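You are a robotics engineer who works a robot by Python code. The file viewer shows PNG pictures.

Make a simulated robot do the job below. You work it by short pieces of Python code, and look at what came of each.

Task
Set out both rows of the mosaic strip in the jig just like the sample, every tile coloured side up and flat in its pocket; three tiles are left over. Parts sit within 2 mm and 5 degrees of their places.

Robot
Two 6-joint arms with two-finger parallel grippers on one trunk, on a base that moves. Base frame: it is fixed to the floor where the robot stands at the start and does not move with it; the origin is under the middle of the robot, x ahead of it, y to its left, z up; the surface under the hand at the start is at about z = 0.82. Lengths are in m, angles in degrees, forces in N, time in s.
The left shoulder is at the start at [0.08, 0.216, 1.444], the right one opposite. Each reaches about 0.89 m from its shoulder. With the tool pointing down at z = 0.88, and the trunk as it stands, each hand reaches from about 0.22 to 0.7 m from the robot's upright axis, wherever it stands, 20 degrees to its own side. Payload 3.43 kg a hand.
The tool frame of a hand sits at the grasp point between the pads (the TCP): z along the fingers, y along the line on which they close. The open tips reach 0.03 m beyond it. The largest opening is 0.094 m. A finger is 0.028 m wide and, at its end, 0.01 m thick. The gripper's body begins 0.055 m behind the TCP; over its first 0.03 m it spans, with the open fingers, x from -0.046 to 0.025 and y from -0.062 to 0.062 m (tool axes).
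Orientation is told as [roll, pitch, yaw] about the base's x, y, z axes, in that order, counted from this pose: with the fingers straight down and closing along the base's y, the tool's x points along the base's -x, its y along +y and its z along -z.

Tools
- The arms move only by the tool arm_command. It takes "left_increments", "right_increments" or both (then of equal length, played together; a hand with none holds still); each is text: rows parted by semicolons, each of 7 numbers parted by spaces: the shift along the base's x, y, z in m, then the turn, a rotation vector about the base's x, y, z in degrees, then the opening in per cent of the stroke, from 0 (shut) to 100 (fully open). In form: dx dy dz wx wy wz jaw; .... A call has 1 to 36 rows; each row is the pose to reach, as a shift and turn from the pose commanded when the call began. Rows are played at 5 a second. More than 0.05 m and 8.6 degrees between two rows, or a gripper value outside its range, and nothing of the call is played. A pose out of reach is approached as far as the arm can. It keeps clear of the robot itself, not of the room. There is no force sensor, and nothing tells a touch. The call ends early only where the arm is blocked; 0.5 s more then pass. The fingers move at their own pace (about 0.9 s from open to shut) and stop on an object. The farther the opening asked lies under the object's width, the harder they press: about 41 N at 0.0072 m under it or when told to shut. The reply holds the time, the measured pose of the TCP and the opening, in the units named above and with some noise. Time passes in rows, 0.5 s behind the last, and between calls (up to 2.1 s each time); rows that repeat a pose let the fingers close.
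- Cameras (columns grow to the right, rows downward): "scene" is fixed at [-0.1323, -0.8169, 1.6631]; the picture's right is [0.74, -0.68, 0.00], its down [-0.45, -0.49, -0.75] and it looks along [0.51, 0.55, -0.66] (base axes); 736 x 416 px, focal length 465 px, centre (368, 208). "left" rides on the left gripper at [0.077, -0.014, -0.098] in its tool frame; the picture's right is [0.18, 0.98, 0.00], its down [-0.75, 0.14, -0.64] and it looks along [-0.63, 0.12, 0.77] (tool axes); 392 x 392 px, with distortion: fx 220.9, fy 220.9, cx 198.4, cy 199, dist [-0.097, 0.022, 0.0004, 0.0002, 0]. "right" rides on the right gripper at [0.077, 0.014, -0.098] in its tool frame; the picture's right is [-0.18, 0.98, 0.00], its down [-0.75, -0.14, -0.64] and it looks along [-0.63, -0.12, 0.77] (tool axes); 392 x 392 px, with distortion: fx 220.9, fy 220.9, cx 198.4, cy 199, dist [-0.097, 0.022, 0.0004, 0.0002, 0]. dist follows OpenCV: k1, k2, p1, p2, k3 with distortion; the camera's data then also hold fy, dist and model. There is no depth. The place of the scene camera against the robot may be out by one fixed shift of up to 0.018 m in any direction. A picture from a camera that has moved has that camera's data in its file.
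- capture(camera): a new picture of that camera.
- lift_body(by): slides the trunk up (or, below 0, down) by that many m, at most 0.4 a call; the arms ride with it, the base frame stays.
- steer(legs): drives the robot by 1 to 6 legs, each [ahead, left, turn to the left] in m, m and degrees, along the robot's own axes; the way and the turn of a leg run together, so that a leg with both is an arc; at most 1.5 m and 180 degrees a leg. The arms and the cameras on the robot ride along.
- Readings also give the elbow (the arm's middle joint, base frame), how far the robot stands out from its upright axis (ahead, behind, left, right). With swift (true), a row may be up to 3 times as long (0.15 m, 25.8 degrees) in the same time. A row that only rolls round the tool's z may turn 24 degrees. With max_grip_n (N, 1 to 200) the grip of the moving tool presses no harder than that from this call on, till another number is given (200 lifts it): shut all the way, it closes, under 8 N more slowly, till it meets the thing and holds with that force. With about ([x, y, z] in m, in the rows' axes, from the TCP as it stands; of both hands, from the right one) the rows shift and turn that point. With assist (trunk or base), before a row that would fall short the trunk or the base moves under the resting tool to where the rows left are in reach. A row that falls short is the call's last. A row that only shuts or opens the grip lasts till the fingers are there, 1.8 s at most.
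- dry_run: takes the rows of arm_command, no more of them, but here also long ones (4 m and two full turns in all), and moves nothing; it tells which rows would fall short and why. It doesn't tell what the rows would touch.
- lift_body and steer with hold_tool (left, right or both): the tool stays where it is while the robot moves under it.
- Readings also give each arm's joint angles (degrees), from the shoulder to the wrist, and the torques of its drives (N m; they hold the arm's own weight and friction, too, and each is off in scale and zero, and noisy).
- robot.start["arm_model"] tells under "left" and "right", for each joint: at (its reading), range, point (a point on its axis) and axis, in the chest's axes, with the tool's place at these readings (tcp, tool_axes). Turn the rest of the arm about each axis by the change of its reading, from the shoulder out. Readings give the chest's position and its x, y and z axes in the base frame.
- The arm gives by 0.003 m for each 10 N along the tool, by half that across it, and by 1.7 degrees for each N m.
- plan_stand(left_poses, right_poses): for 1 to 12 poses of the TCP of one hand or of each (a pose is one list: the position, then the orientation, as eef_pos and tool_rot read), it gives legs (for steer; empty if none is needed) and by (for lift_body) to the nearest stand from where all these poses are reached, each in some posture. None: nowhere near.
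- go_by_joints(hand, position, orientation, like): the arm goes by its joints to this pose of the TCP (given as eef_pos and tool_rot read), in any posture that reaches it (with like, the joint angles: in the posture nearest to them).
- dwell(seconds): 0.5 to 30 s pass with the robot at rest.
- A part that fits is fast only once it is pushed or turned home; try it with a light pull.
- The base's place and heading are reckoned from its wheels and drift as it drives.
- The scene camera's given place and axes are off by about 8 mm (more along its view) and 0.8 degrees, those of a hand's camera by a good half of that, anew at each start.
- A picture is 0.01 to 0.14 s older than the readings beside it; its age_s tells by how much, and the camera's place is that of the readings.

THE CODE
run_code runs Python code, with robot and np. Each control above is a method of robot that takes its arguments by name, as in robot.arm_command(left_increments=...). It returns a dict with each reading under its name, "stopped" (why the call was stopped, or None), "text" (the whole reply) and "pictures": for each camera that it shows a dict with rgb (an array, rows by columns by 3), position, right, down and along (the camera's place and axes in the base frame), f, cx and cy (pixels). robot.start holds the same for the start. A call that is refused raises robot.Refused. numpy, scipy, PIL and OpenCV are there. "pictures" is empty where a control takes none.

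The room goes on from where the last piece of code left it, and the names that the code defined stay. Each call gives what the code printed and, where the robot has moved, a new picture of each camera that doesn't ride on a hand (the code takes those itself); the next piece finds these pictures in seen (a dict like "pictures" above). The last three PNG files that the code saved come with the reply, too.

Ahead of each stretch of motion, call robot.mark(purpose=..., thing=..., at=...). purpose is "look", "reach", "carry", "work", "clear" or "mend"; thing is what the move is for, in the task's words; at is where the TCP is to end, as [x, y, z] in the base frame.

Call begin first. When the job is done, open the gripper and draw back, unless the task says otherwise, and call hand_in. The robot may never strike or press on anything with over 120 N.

Request:
begin()

```text
The code runs in /workdir/runs/start0.
clock: 0.0
left_eef_pos: [0.5689, 0.2262, 1.0045]
left_tool_rot: [0.0, 0.0, 0.0]
left_opening: 0.094
left_joint angles: [1.3, 23.6, 0.0, 88.1, 0.0, -111.7, -1.3]
left_joint torques: [0.14, 16.37, -0.08, 7.07, -0.12, 0.01, -0.02]
left_elbow: [0.2577, 0.2196, 1.1259]
right_eef_pos: [0.5865, -0.1866, 0.9817]
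right_tool_rot: [0.0, 0.1, 0.0]
right_opening: 0.094
right_joint angles: [-3.3, 25.8, 0.0, 80.6, 0.0, -106.4, 3.3]
right_joint torques: [0.26, 17.62, 0.8, 7.56, -0.04, -0.02, -0.03]
right_elbow: [0.2718, -0.2028, 1.1359]
trunk travel left (down, up): [-0.775, 0.065]
robot x, y, heading: [-0.002, 0.0018, 0.2]
stands out: [0.632, 0.332, 0.305, 0.304]
chest position: [0.0006, -0.0004, 1.4445]
chest axes: [[1.0, 0.0, -0.0003], [0.0, 1.0, 0.0], [0.0003, 0.0, 1.0]]
at 0 s; pictures: scene
```

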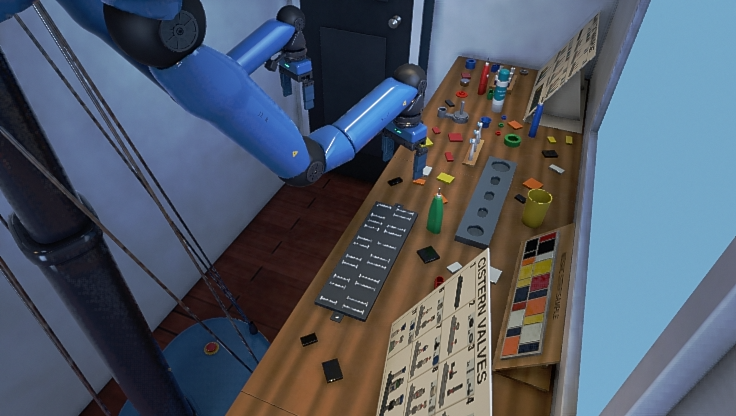

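```python
from PIL import Image
import cv2, json
print(robot.start.keys())
print({k:v for k,v in robot.start.items() if k not in('pictures','text')})
def save(p,name,s=2):
    im=Image.fromarray(p['rgb']); im=im.resize((im.width*s,im.height*s),Image.LANCZOS); im.save(name)
P={}
for c in ['scene','left','right']:
    r=robot.capture(camera=c); p=r['pictures'][c]; P[c]=p
    print({k:v for k,v in p.items() if k!='rgb'})
    save(p,c+'.png',2 if c=='scene' else 3)
```

```text
dict_keys(['stopped', 'text', 'clock', 'left_eef_pos', 'left_tool_rot', 'left_opening', 'left_joint angles', 'left_joint torques', 'left_elbow', 'right_eef_pos', 'right_tool_rot', 'right_opening', 'right_joint angles', 'right_joint torques', 'right_elbow', 'trunk travel left (down, up)', 'robot x, y, heading', 'stands out', 'chest position', 'chest axes', 'pictures', 'arm_model'])
{'stopped': None, 'clock': 0.0, 'left_eef_pos': [0.5689, 0.2262, 1.0045], 'left_tool_rot': [0.0, 0.0, 0.0], 'left_opening': 0.094, 'left_joint angles': [1.3, 23.6, 0.0, 88.1, 0.0, -111.7, -1.3], 'left_joint torques': [0.14, 16.37, -0.08, 7.07, -0.12, 0.01, -0.02], 'left_elbow': [0.2577, 0.2196, 1.1259], 'right_eef_pos': [0.5865, -0.1866, 0.9817], 'right_tool_rot': [0.0, 0.1, 0.0], 'right_opening': 0.094, 'right_joint angles': [-3.3, 25.8, 0.0, 80.6, 0.0, -106.4, 3.3], 'right_joint torques': [0.26, 17.62, 0.8, 7.56, -0.04, -0.02, -0.03], 'right_elbow': [0.2718, -0.2028, 1.1359], 'trunk travel left (down, up)': [-0.775, 0.065], 'robot x, y, heading': [-0.002, 0.0018, 0.2], 'stands out': [0.632, 0.332, 0.305, 0.304], 'chest position': [0.0006, -0.0004, 1.4445], 'chest axes': [[1.0, 0.0, -0.0003], [0.0, 1.0, 0.0], [0.0003, 0.0, 1.0]], 'arm_model': {'left': {'at': [1.29, 23.59, 0.0, 88.13, 0.0, -111.72, -1.29], 'range': [[-107.0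, 107.0], [-66.0, 124.0], [0.0, 0.0], [2.0, 147.0], [-164.0, 164.0], [-115.0, 115.0], [-172.0, 172.0]], 'point': [[0.0796, 0.2156, 0.1021], [0.0796, 0.2156, 0.0002], [0.1231, 0.2166, -0.0994], [0.2586, 0.2197, -0.3171], [0.3667, 0.2221, -0.3138], [0.5672, 0.2266, -0.2338], [0.5672, 0.2266, -0.3038]], 'axis': [[-0.0003, 0.0, 1.0], [0.0226, -0.9997, 0.0], [0.0, 0.0, 0.0], [0.0226, -0.9997, 0.0], [-0.9287, -0.021, -0.3703], [0.0226, -0.9997, 0.0], [-0.0002, -0.0001, 1.0]], 'slides': [False, False, False, False, False, False, False], 'tcp': [0.5673, 0.2266, -0.4388], 'tool_axes': [[-1.0, -0.0001, -0.0002], [-0.0001, 1.0, 0.0001], [0.0002, 0.0001, -1.0]]}, 'right': {'at': [-3.31, 25.84, 0.0, 80.6, 0.0, -106.44, 3.31], 'range': [[-107.0, 107.0], [-66.0, 124.0], [0.0, 0.0], [2.0, 147.0], [-164.0, 164.0], [-115.0, 115.0], [-172.0, 172.0]], 'point': [[0.0796, -0.2156, 0.1021], [0.0796, -0.2156, 0.0002], [0.1269, -0.2129, -0.0976], [0.2707, -0.2046, -0.3098], [0.3784, -0.1984, -0.3165], [0.5852, -0.1864, -0.2553], [0.5852, -0.1864, -0.3253]], 'axis': [[0.0003, 0.0, -1.0], [0.0577, -0.9983, 0.0], [0.0, 0.0, 0.0], [0.0577, -0.9983, 0.0], [0.9574, 0.0553, 0.2833], [0.0577, -0.9983, 0.0001], [0.0003, 0.0, -1.0]], 'slides': [False, False, False, False, False, False, False], 'tcp': [0.5852, -0.1864, -0.4603], 'tool_axes': [[-1.0, 0.0, -0.0003], [0.0, 1.0, 0.0], [0.0003, 0.0, -1.0]]}}}
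{'position': array([-0.1323, -0.8169,  1.6631]), 'right': array([ 0.7357, -0.6773,  0.    ]), 'down': array([-0.4487, -0.4873, -0.7491]), 'along': array([ 0.5074,  0.5511, -0.6624]), 'f': 464.9, 'cx': 368.0, 'cy': 208.0, 'age_s': 0.075}
{'position': array([0.491 , 0.2118, 1.1028]), 'right': array([-0.1846,  0.9828, -0.0014]), 'down': array([0.753 , 0.1423, 0.6425]), 'along': array([ 0.6316,  0.1176, -0.7663]), 'f': 220.9, 'cx': 198.4, 'cy': 199.0, 'fy': 220.9, 'dist': array([-0.097 ,  0.022 ,  0.0004,  0.0002,  0.    ]), 'model': 'radial', 'age_s': 0.052}
{'position': array([ 0.5088, -0.1719,  1.0805]), 'right': array([ 1.820e-01,  9.833e-01, -8.000e-04]), 'down': array([ 0.7548, -0.1392,  0.641 ]), 'along': array([ 0.6302, -0.1173, -0.7675]), 'f': 220.9, 'cx': 198.4, 'cy': 199.0, 'fy': 220.9, 'dist': array([-0.097 ,  0.022 ,  0.0004,  0.0002,  0.    ]), 'model': 'radial', 'age_s': 0.051}
at 0 s; pictures: scene.png, left.png, right.png
```

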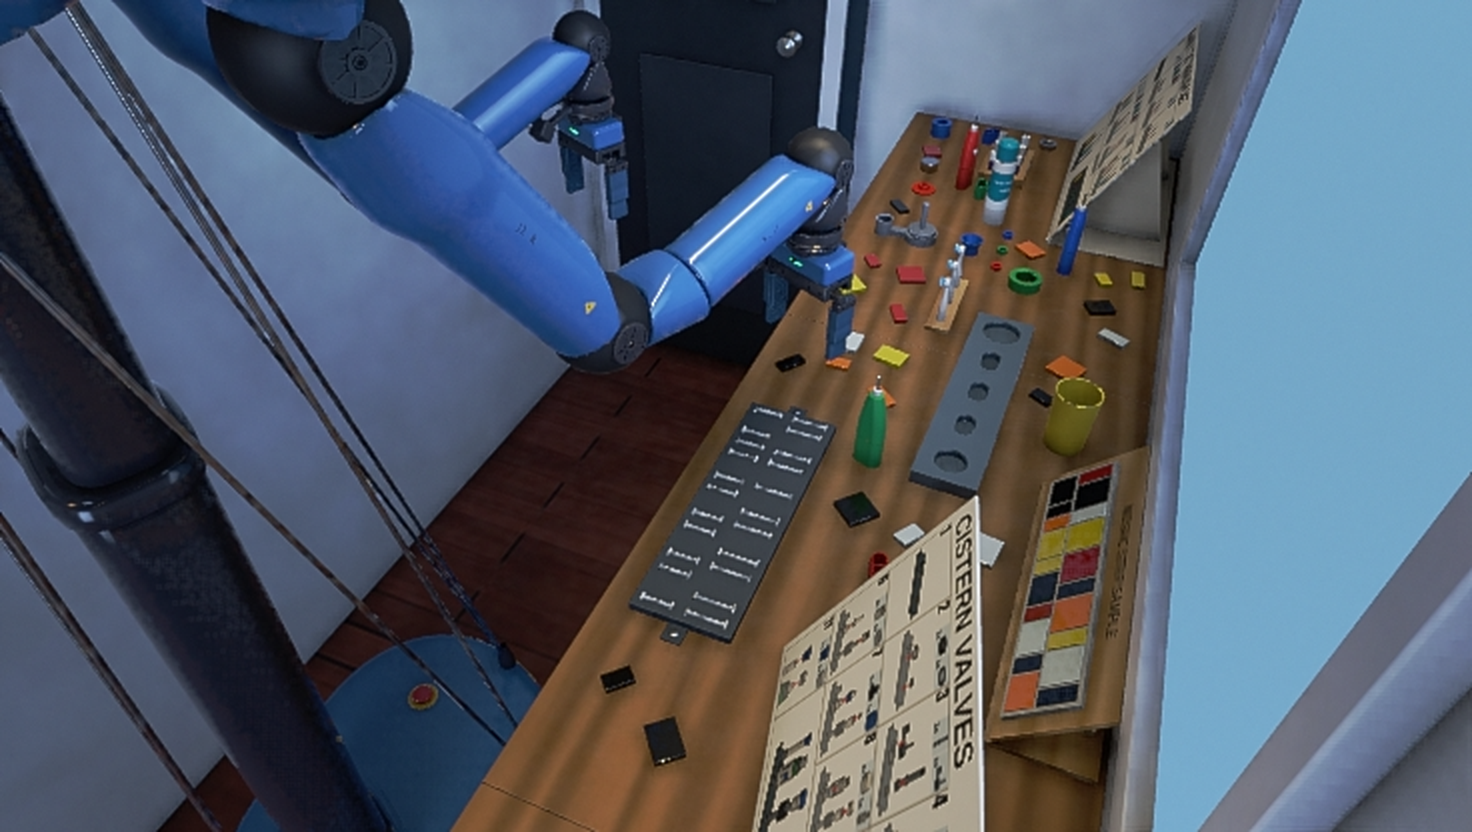

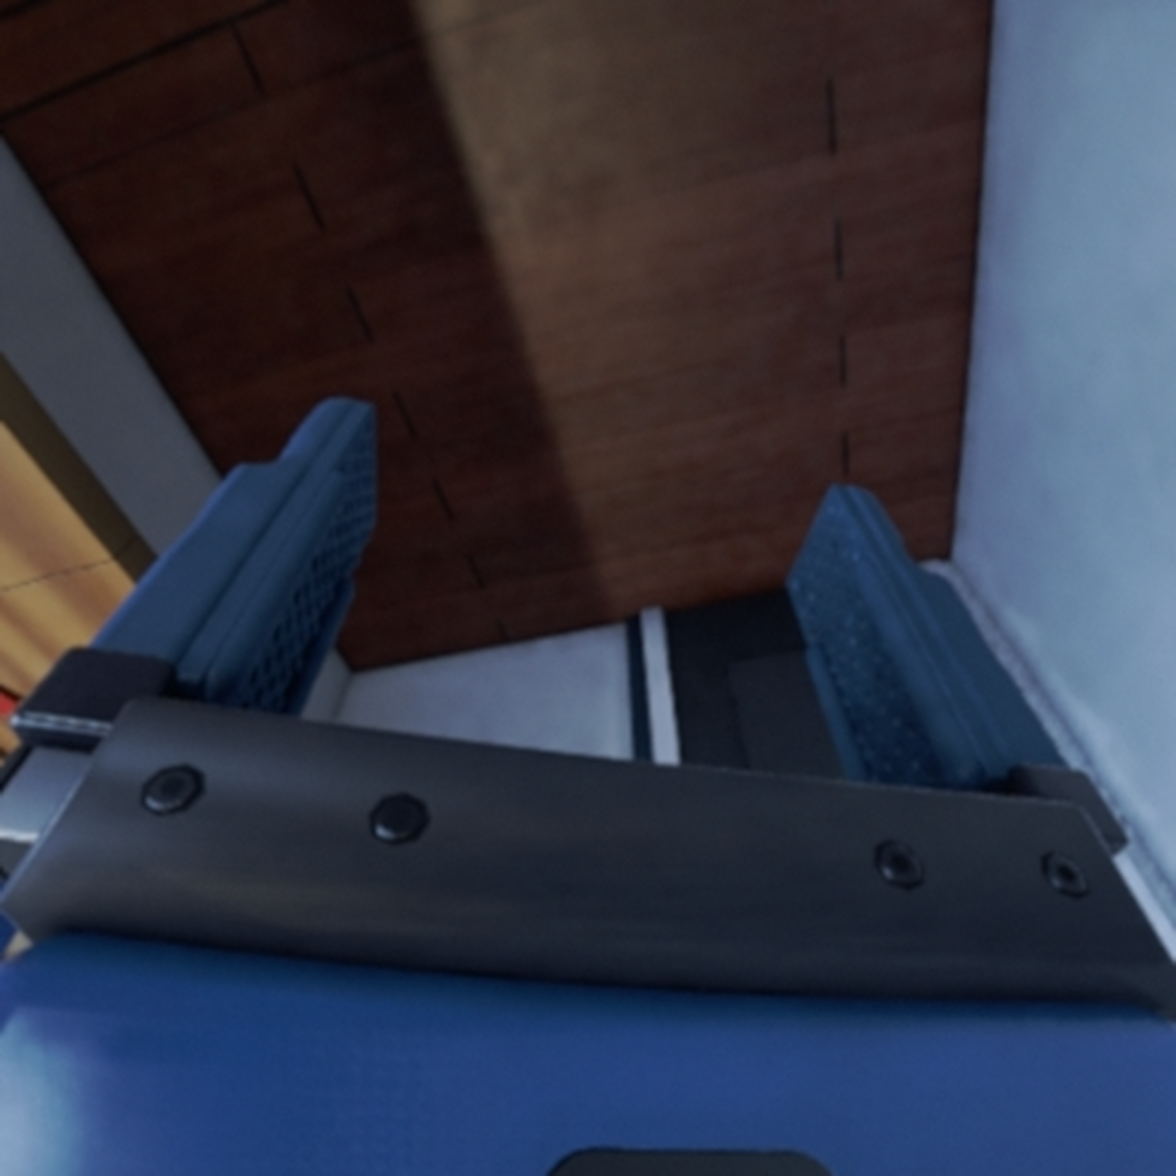

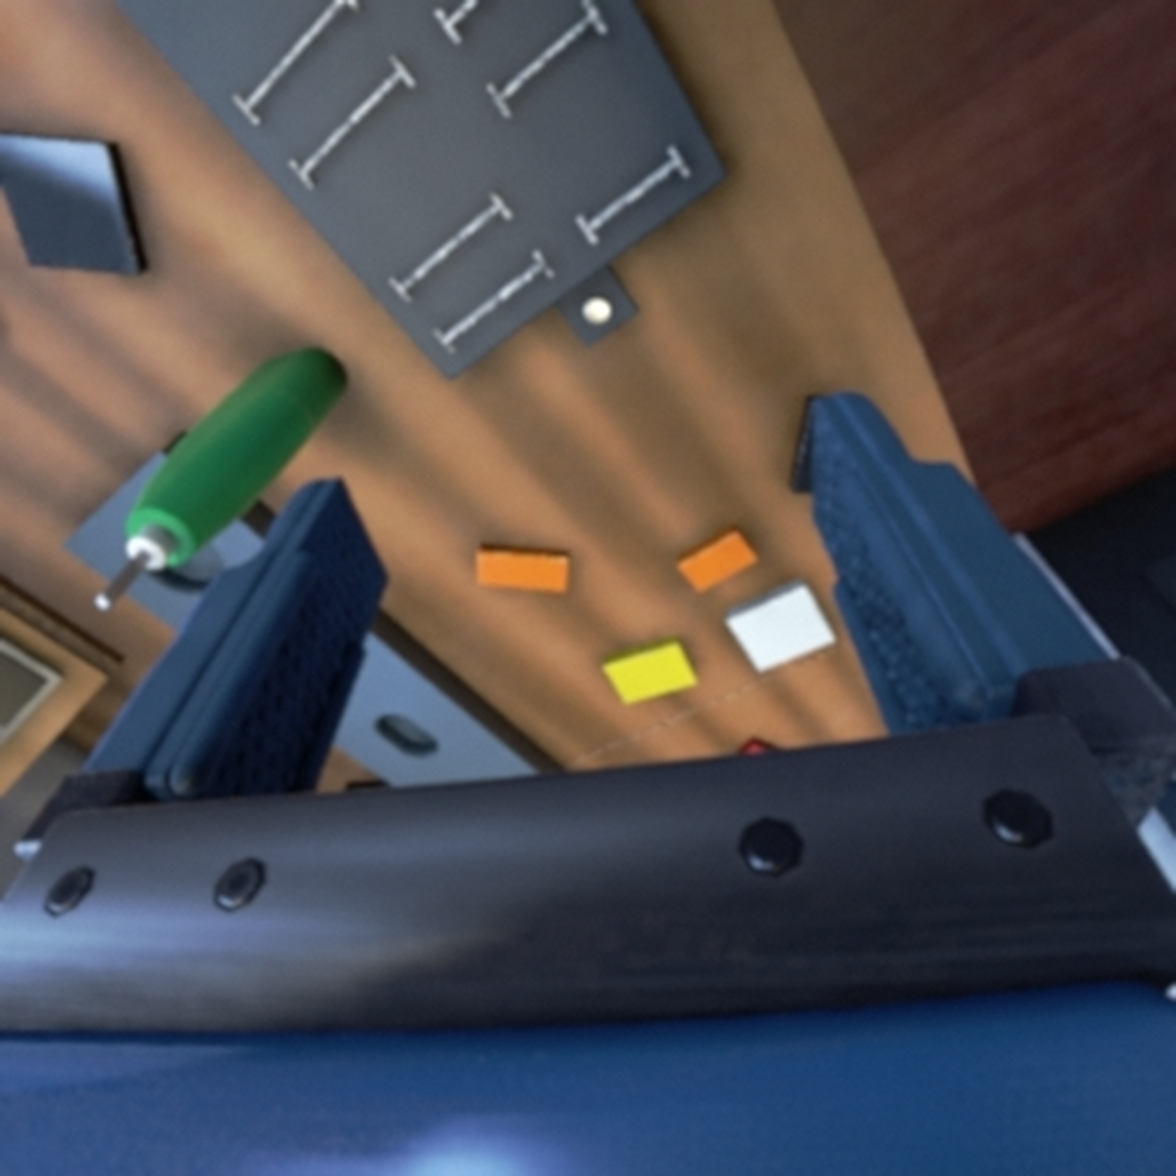

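```python
def avg(c,n=12):
    A=[]
    for i in range(n):
        p=robot.capture(camera=c)['pictures'][c]; A.append(p['rgb'].astype(np.float32))
    p=dict(p); p['rgb']=np.clip(np.mean(A,0)+.5,0,255).astype(np.uint8); p['fl']=np.mean(A,0); p['std']=np.std(A,0).mean()
    return p
S0=avg('scene',24); print(S0['std'])
R0=avg('right',12); print(R0['std'])
def proj(p,X):
    X=np.asarray(X,float); d=X-p['position']
    x=d@p['right']; y=d@p['down']; z=d@p['along']
    x=x/z;y=y/z
    if 'dist' in p:
        k1,k2,p1,p2,k3=p['dist']; r2=x*x+y*y; f=1+k1*r2+k2*r2*r2+k3*r2**3
        x,y=x*f+2*p1*x*y+p2*(r2+2*x*x), y*f+p1*(r2+2*y*y)+2*p2*x*y
    u=np.stack([p['cx']+p['f']*x,p['cy']+p.get('fy',p['f'])*y],-1)
    return np.where((z>0.005)[...,None],u,-1e4)
def ray(p,uv):
    uv=np.asarray(uv,float); sh=uv.shape
    if 'dist' in p:
        K=np.array([[p['f'],0,p['cx']],[0,p['fy'],p['cy']],[0,0,1]])
        n=cv2.undistortPointsIter(uv.reshape(-1,1,2),K,np.array(p['dist']),None,None,(cv2.TERM_CRITERIA_COUNT|cv2.TERM_CRITERIA_EPS,50,1e-9)).reshape(sh)
    else: n=(uv-[p['cx'],p['cy']])/p['f']
    return n[...,:1]*p['right']+n[...,1:]*p['down']+p['along']
def bp(p,uv,z):
    d=ray(p,uv); t=(z-p['position'][2])/d[...,2]
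    return p['position']+d*t[...,None]
def ortho(p,x0,x1,y0,y1,z,res=0.001):
    # image: up=+x, left=+y
    xs=np.arange(x1,x0,-res); ys=np.arange(y1,y0,-res)
    X,Y=np.meshgrid(xs,ys,indexing='ij'); uv=proj(p,np.stack([X,Y,np.full_like(X,z)],-1)).astype(np.float32)
    return cv2.remap(p['rgb'],uv[...,0],uv[...,1],cv2.INTER_CUBIC)
o=ortho(S0,0,1.6,-1.0,0.3,0.82,0.00125)
o=o.copy()
for x in np.arange(0,1.6,0.1):
    r=int((1.6-x)/0.00125); cv2.line(o,(0,r),(15,r),(255,255,0),1); cv2.putText(o,'%.1f'%x,(18,r),0,0.5,(255,255,0))
for y in np.arange(-1,0.3,0.1):
    c=int((0.3-y)/0.00125); cv2.line(o,(c,0),(c,15),(255,255,0),1); cv2.putText(o,'%.1f'%y,(c,30),0,0.5,(255,255,0))
Image.fromarray(o).save('o.png')
def crop(p,x0,y0,x1,y1,s,name):
    Image.fromarray(p['rgb'][y0:y1,x0:x1]).resize(((x1-x0)*s,(y1-y0)*s),Image.BICUBIC).save(name)
crop(S0,480,215,590,375,7,'c1.png')
crop(S0,380,50,600,240,6,'c2.png')
```

```text
0.7668514
3.8960779
at 0 s; pictures: o.png, c1.png, c2.png
```

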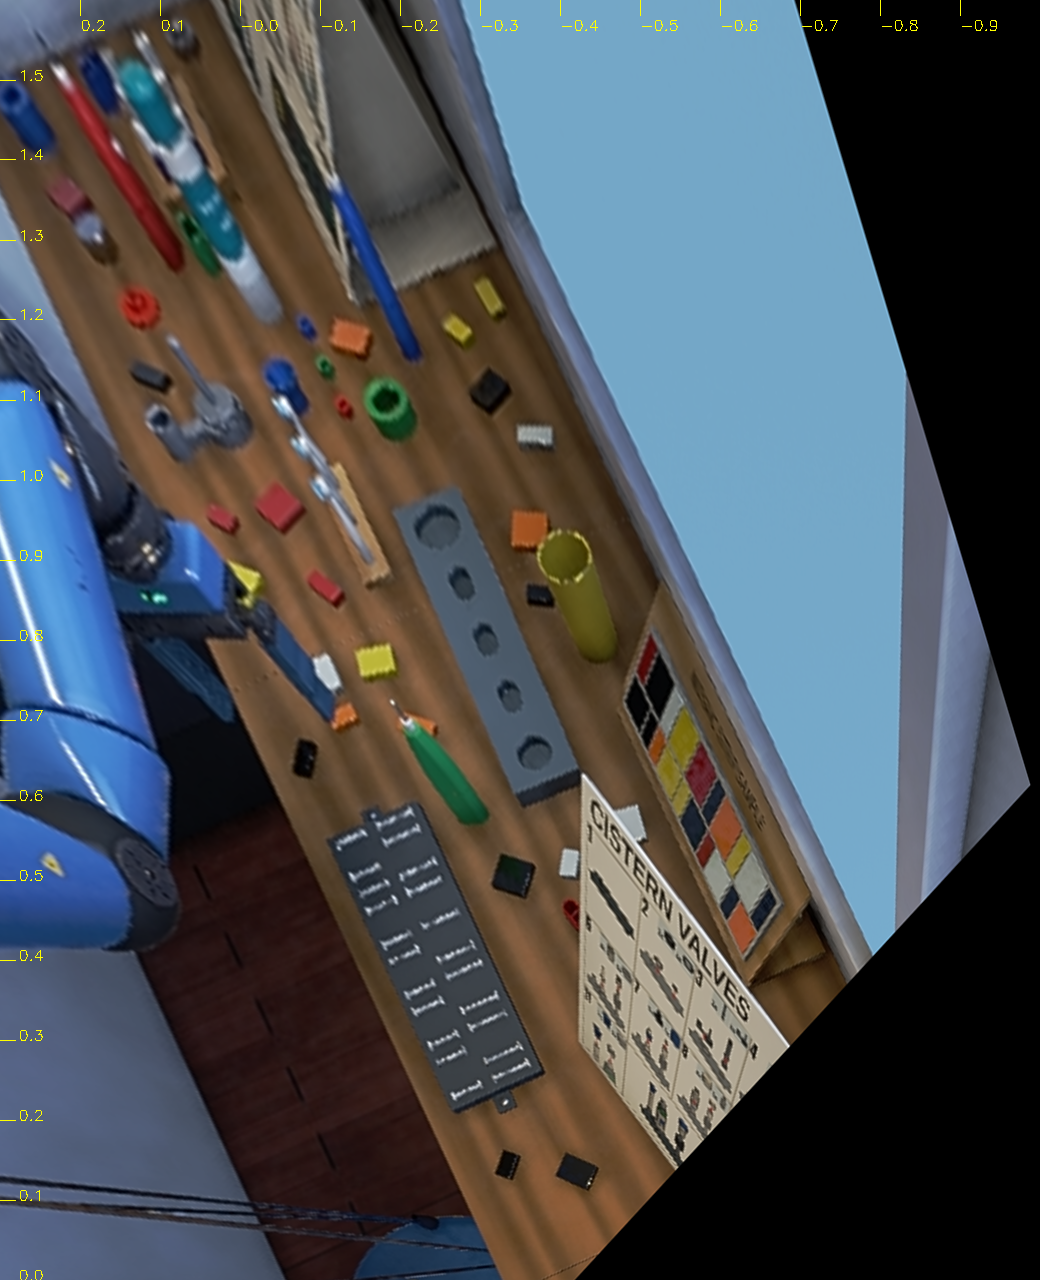

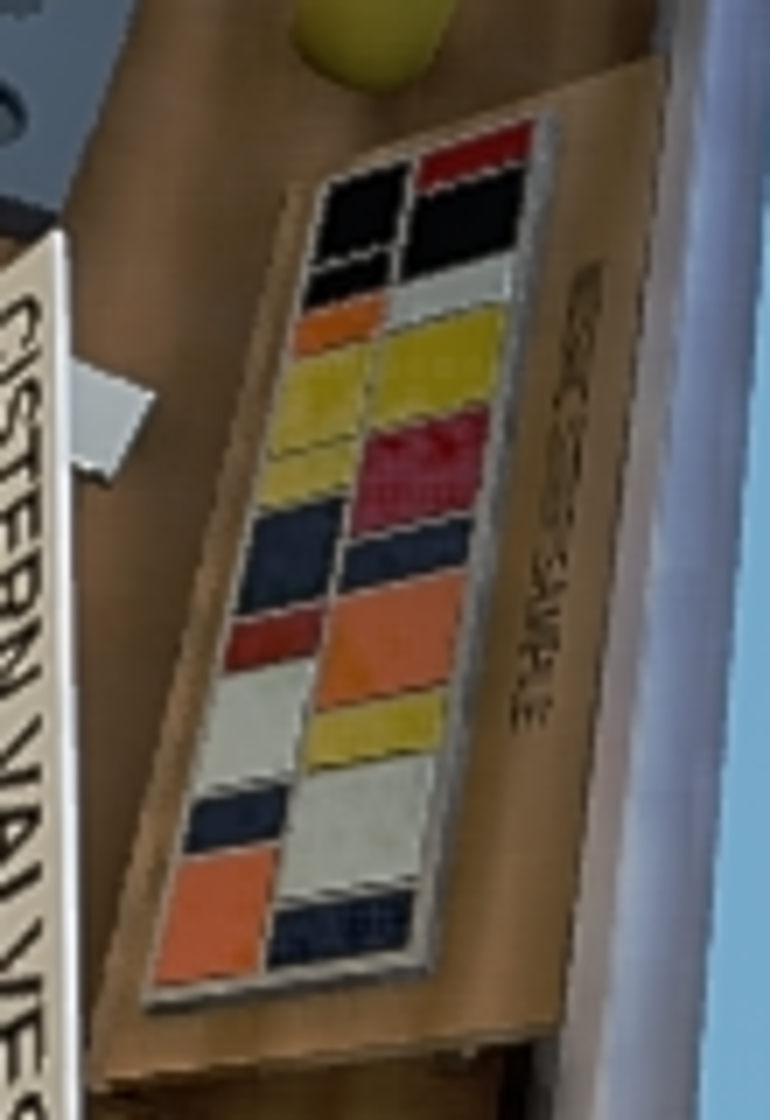

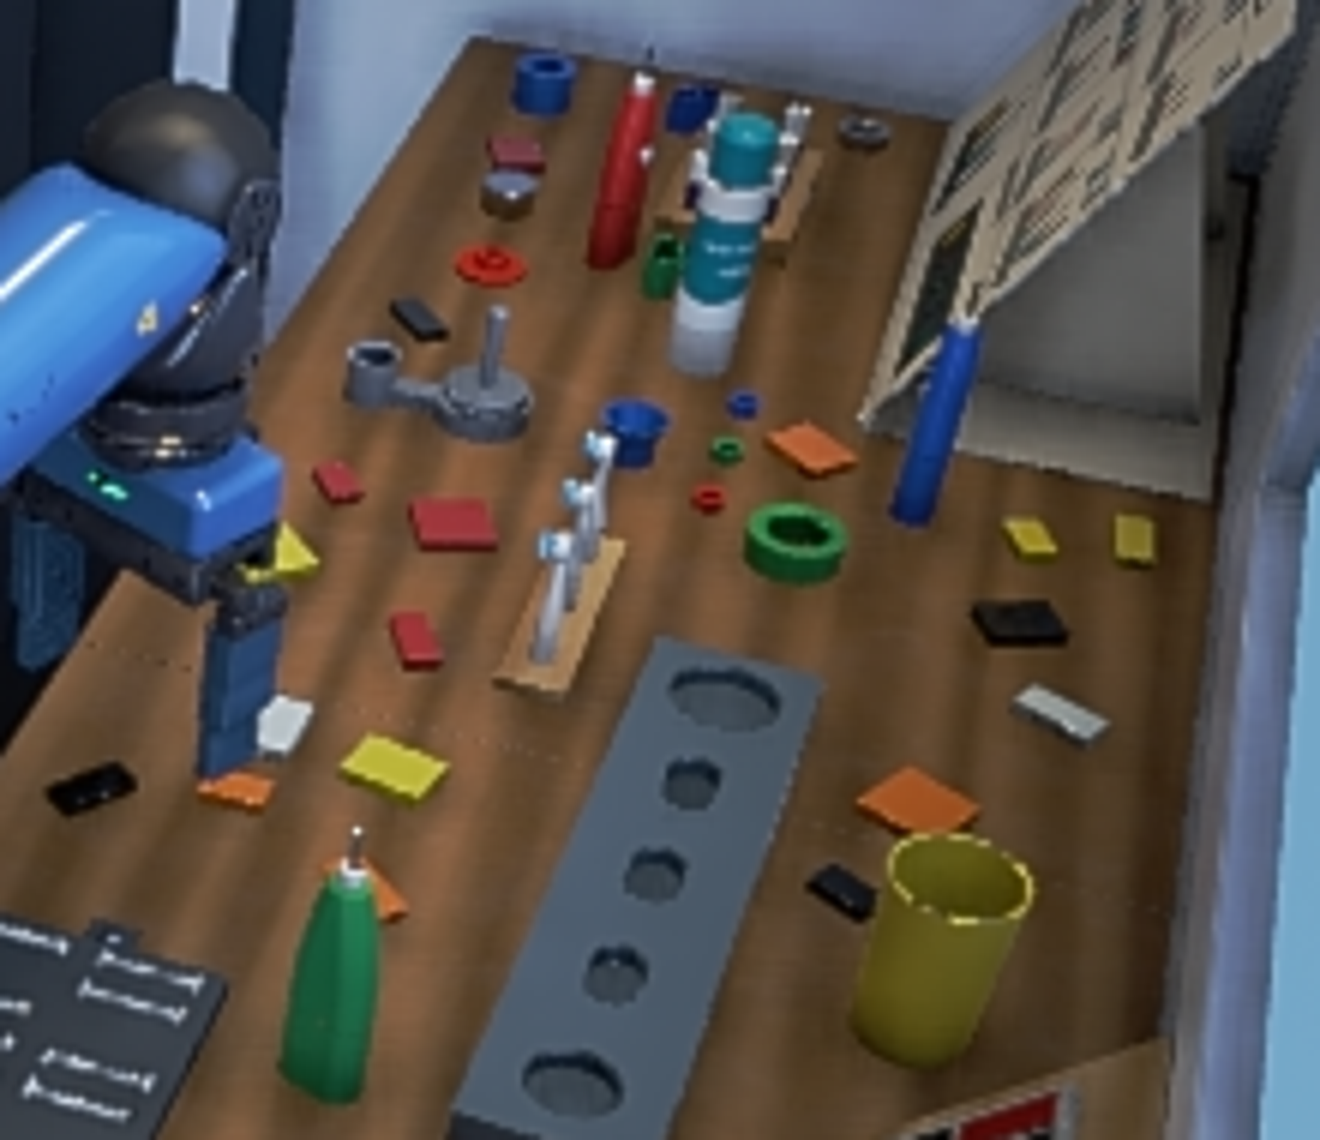

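```python
R0=avg('right',40)
crop(R0,30,0,260,130,6,'c1.png')
crop(S0,290,185,450,400,6,'c2.png')
crop(R0,140,160,300,265,8,'c3.png')
```

```text
at 0 s; pictures: c1.png, c2.png, c3.png
```

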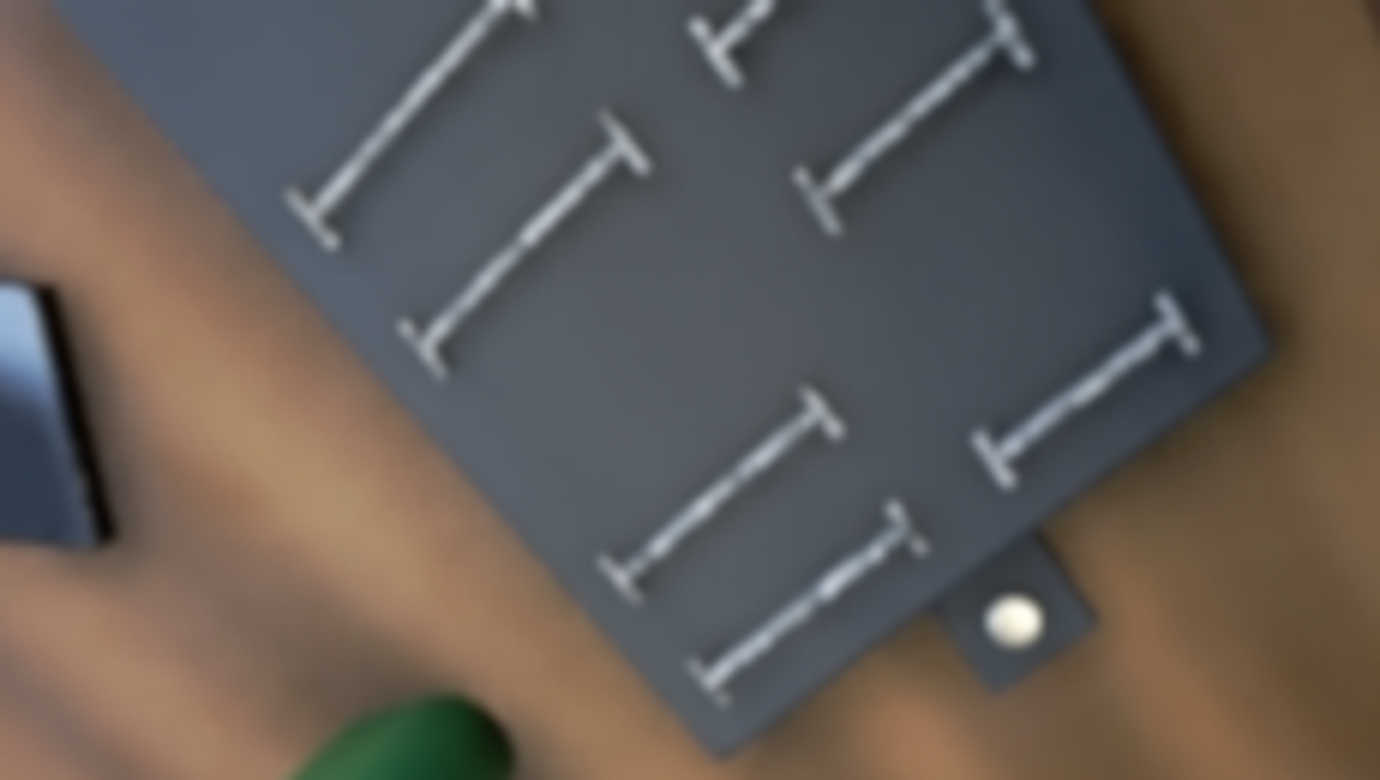

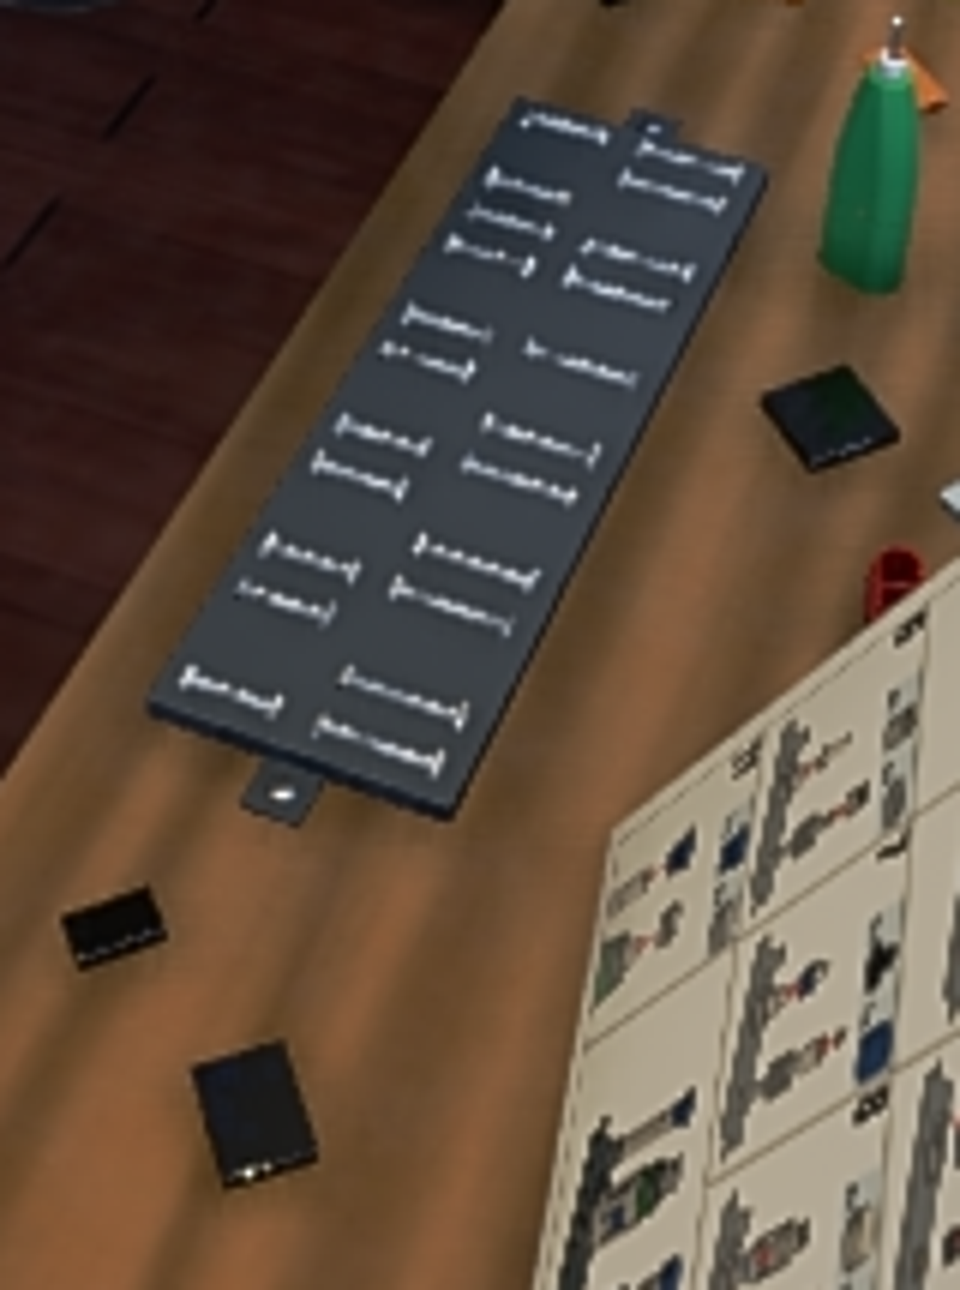

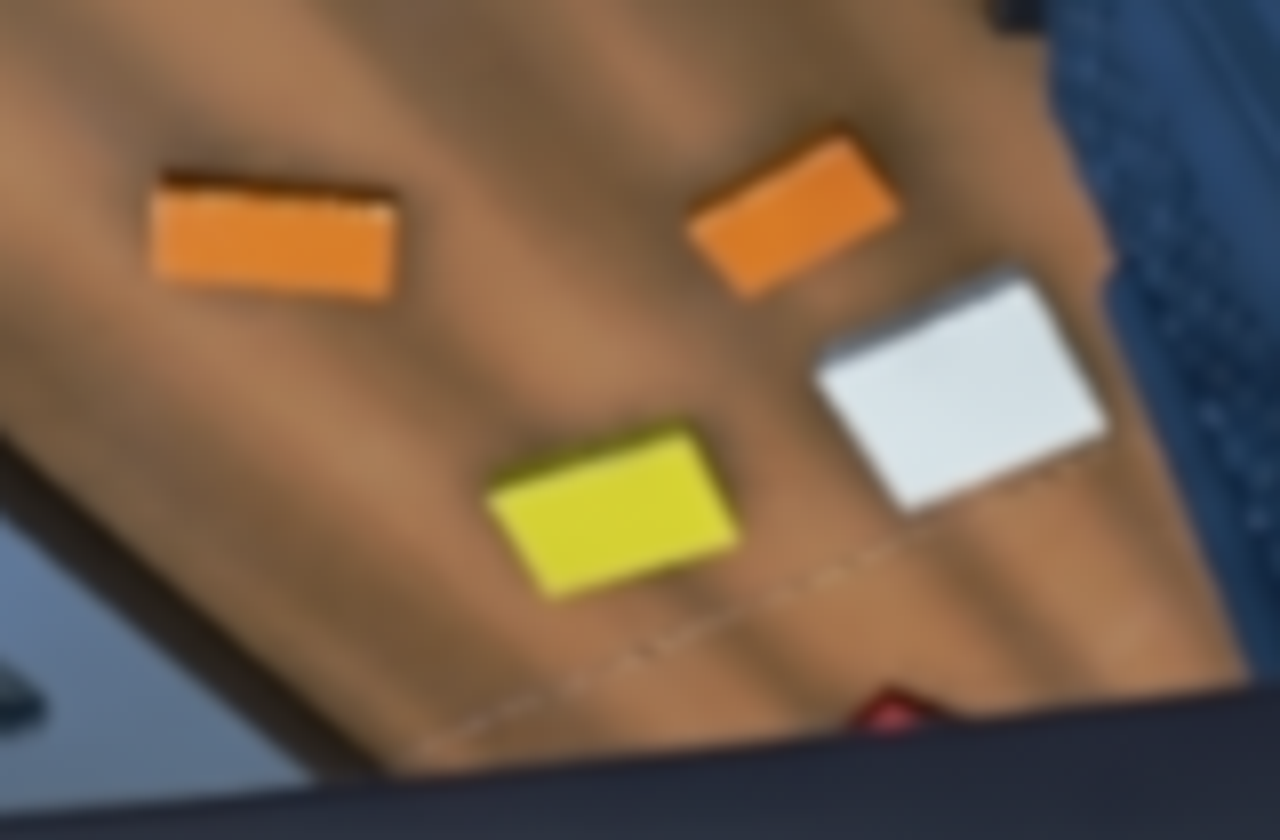

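```python
TH=np.radians(24.0)
def axes(th): return np.array([np.cos(th),np.sin(th),0]),np.array([-np.sin(th),np.cos(th),0])
def orth(p,c,th,a0,a1,b0,b1,z,res,grid=None,img=None):
    # image right = +a, up = +b
    ea,eb=axes(th)
    A,B=np.meshgrid(np.arange(a0,a1,res),np.arange(b1,b0,-res))
    X=np.array([c[0],c[1],z])+A[...,None]*ea+B[...,None]*eb
    uv=proj(p,X).astype(np.float32)
    o=cv2.remap(p['rgb'] if img is None else img,uv[...,0],uv[...,1],cv2.INTER_CUBIC)
    if grid:
        o=np.ascontiguousarray(o)
        for a in np.arange(np.ceil(a0/grid)*grid,a1,grid):
            u=int(round((a-a0)/res)); cv2.line(o,(u,0),(u,10),(255,255,0),1); cv2.putText(o,'%d'%round(a*1000),(u-10,22),0,0.4,(255,255,0))
        for b in np.arange(np.ceil(b0/grid)*grid,b1,grid):
            v=int(round((b1-b)/res)); cv2.line(o,(0,v),(10,v),(255,255,0),1); cv2.putText(o,'%d'%round(b*1000),(12,v+4),0,0.4,(255,255,0))
    return o
Image.fromarray(orth(S0,(0,0),TH,-0.15,1.45,-0.85,-0.25,0.826,0.001,0.05)).save('c1.png')
Image.fromarray(orth(R0,(0,0),TH,0.25,0.75,-0.60,-0.28,0.826,0.0004,0.02)).save('c2.png')
Image.fromarray(orth(S0,(0,0),TH,0.0,0.5,-0.56,-0.28,0.826,0.0004,0.02)).save('c3.png')
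```

```text
at 0 s; pictures: c1.png, c2.png, c3.png
```

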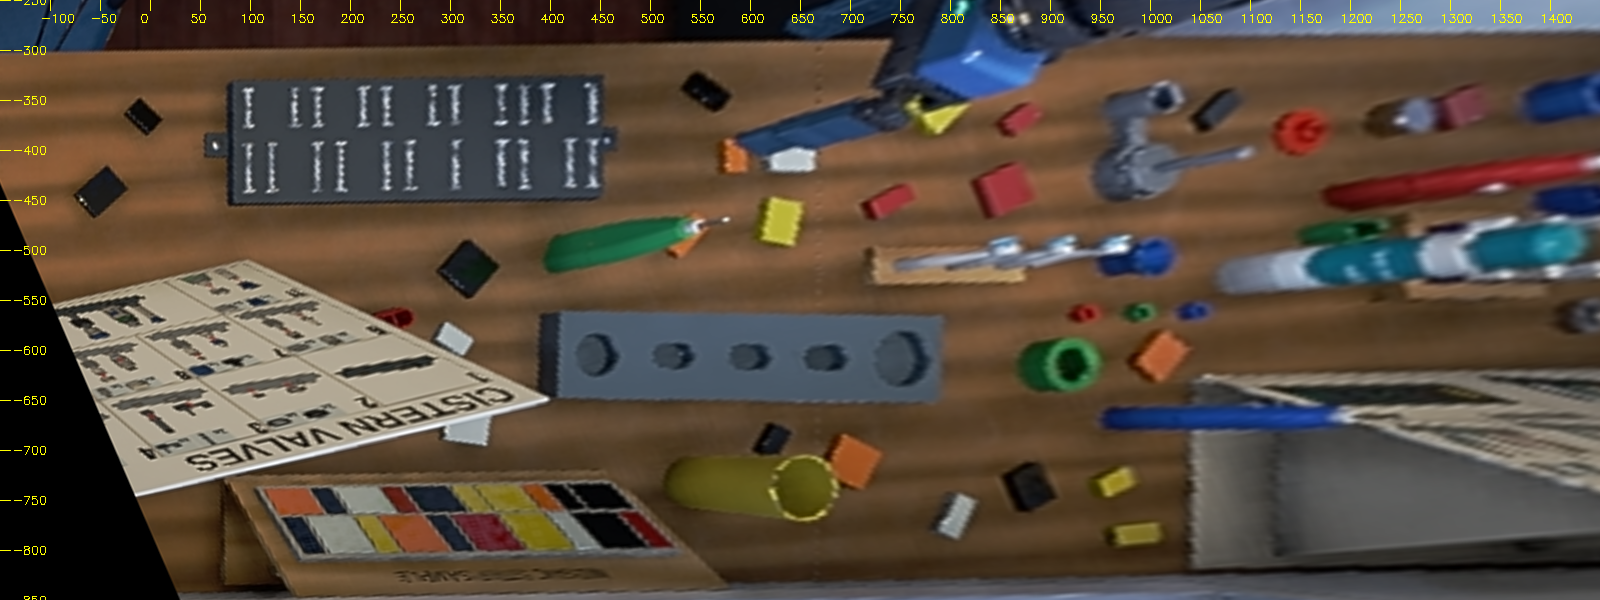

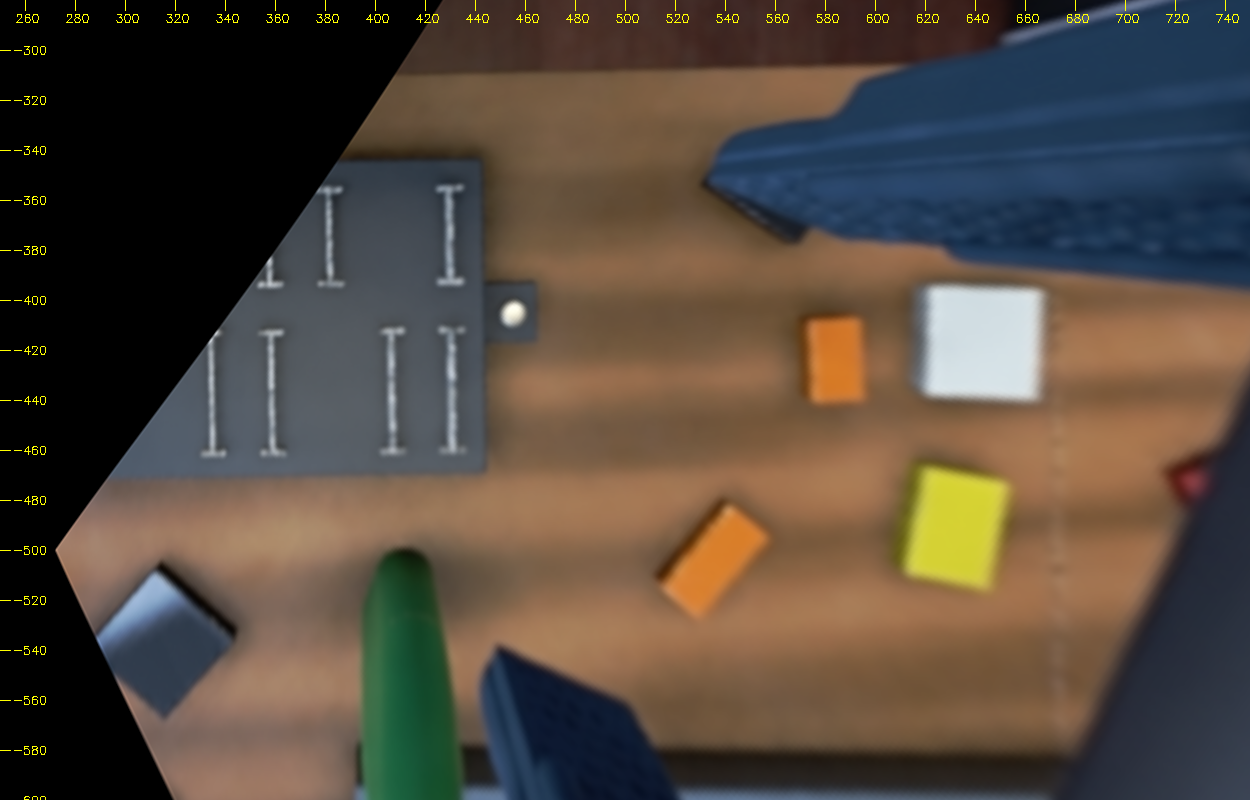

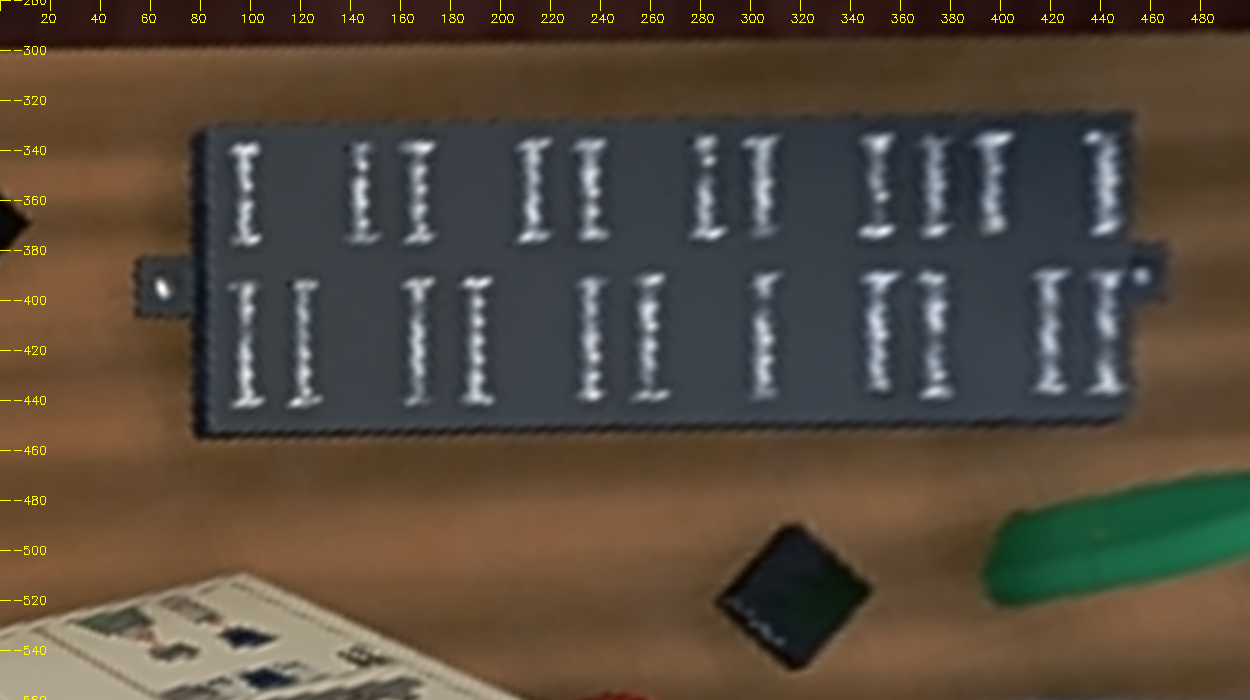

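```python
L0=avg('left',20)
def gam(p,g=0.6): 
    return (255*(p['fl']/255)**g).astype(np.uint8)
o1=orth(S0,(0,0),TH,-0.5,2.2,-0.9,1.0,0.0,0.002,0.1,img=gam(S0))
o2=orth(L0,(0,0),TH,-0.5,2.2,-0.9,1.0,0.0,0.002,0.1,img=gam(L0))
Image.fromarray(o1).save('c1.png');Image.fromarray(o2).save('c2.png')
Image.fromarray(gam(S0)[:,:460]).resize((1380,1248),Image.BICUBIC).save('c3.png')
```

```text
at 0 s; pictures: c1.png, c2.png, c3.png
```

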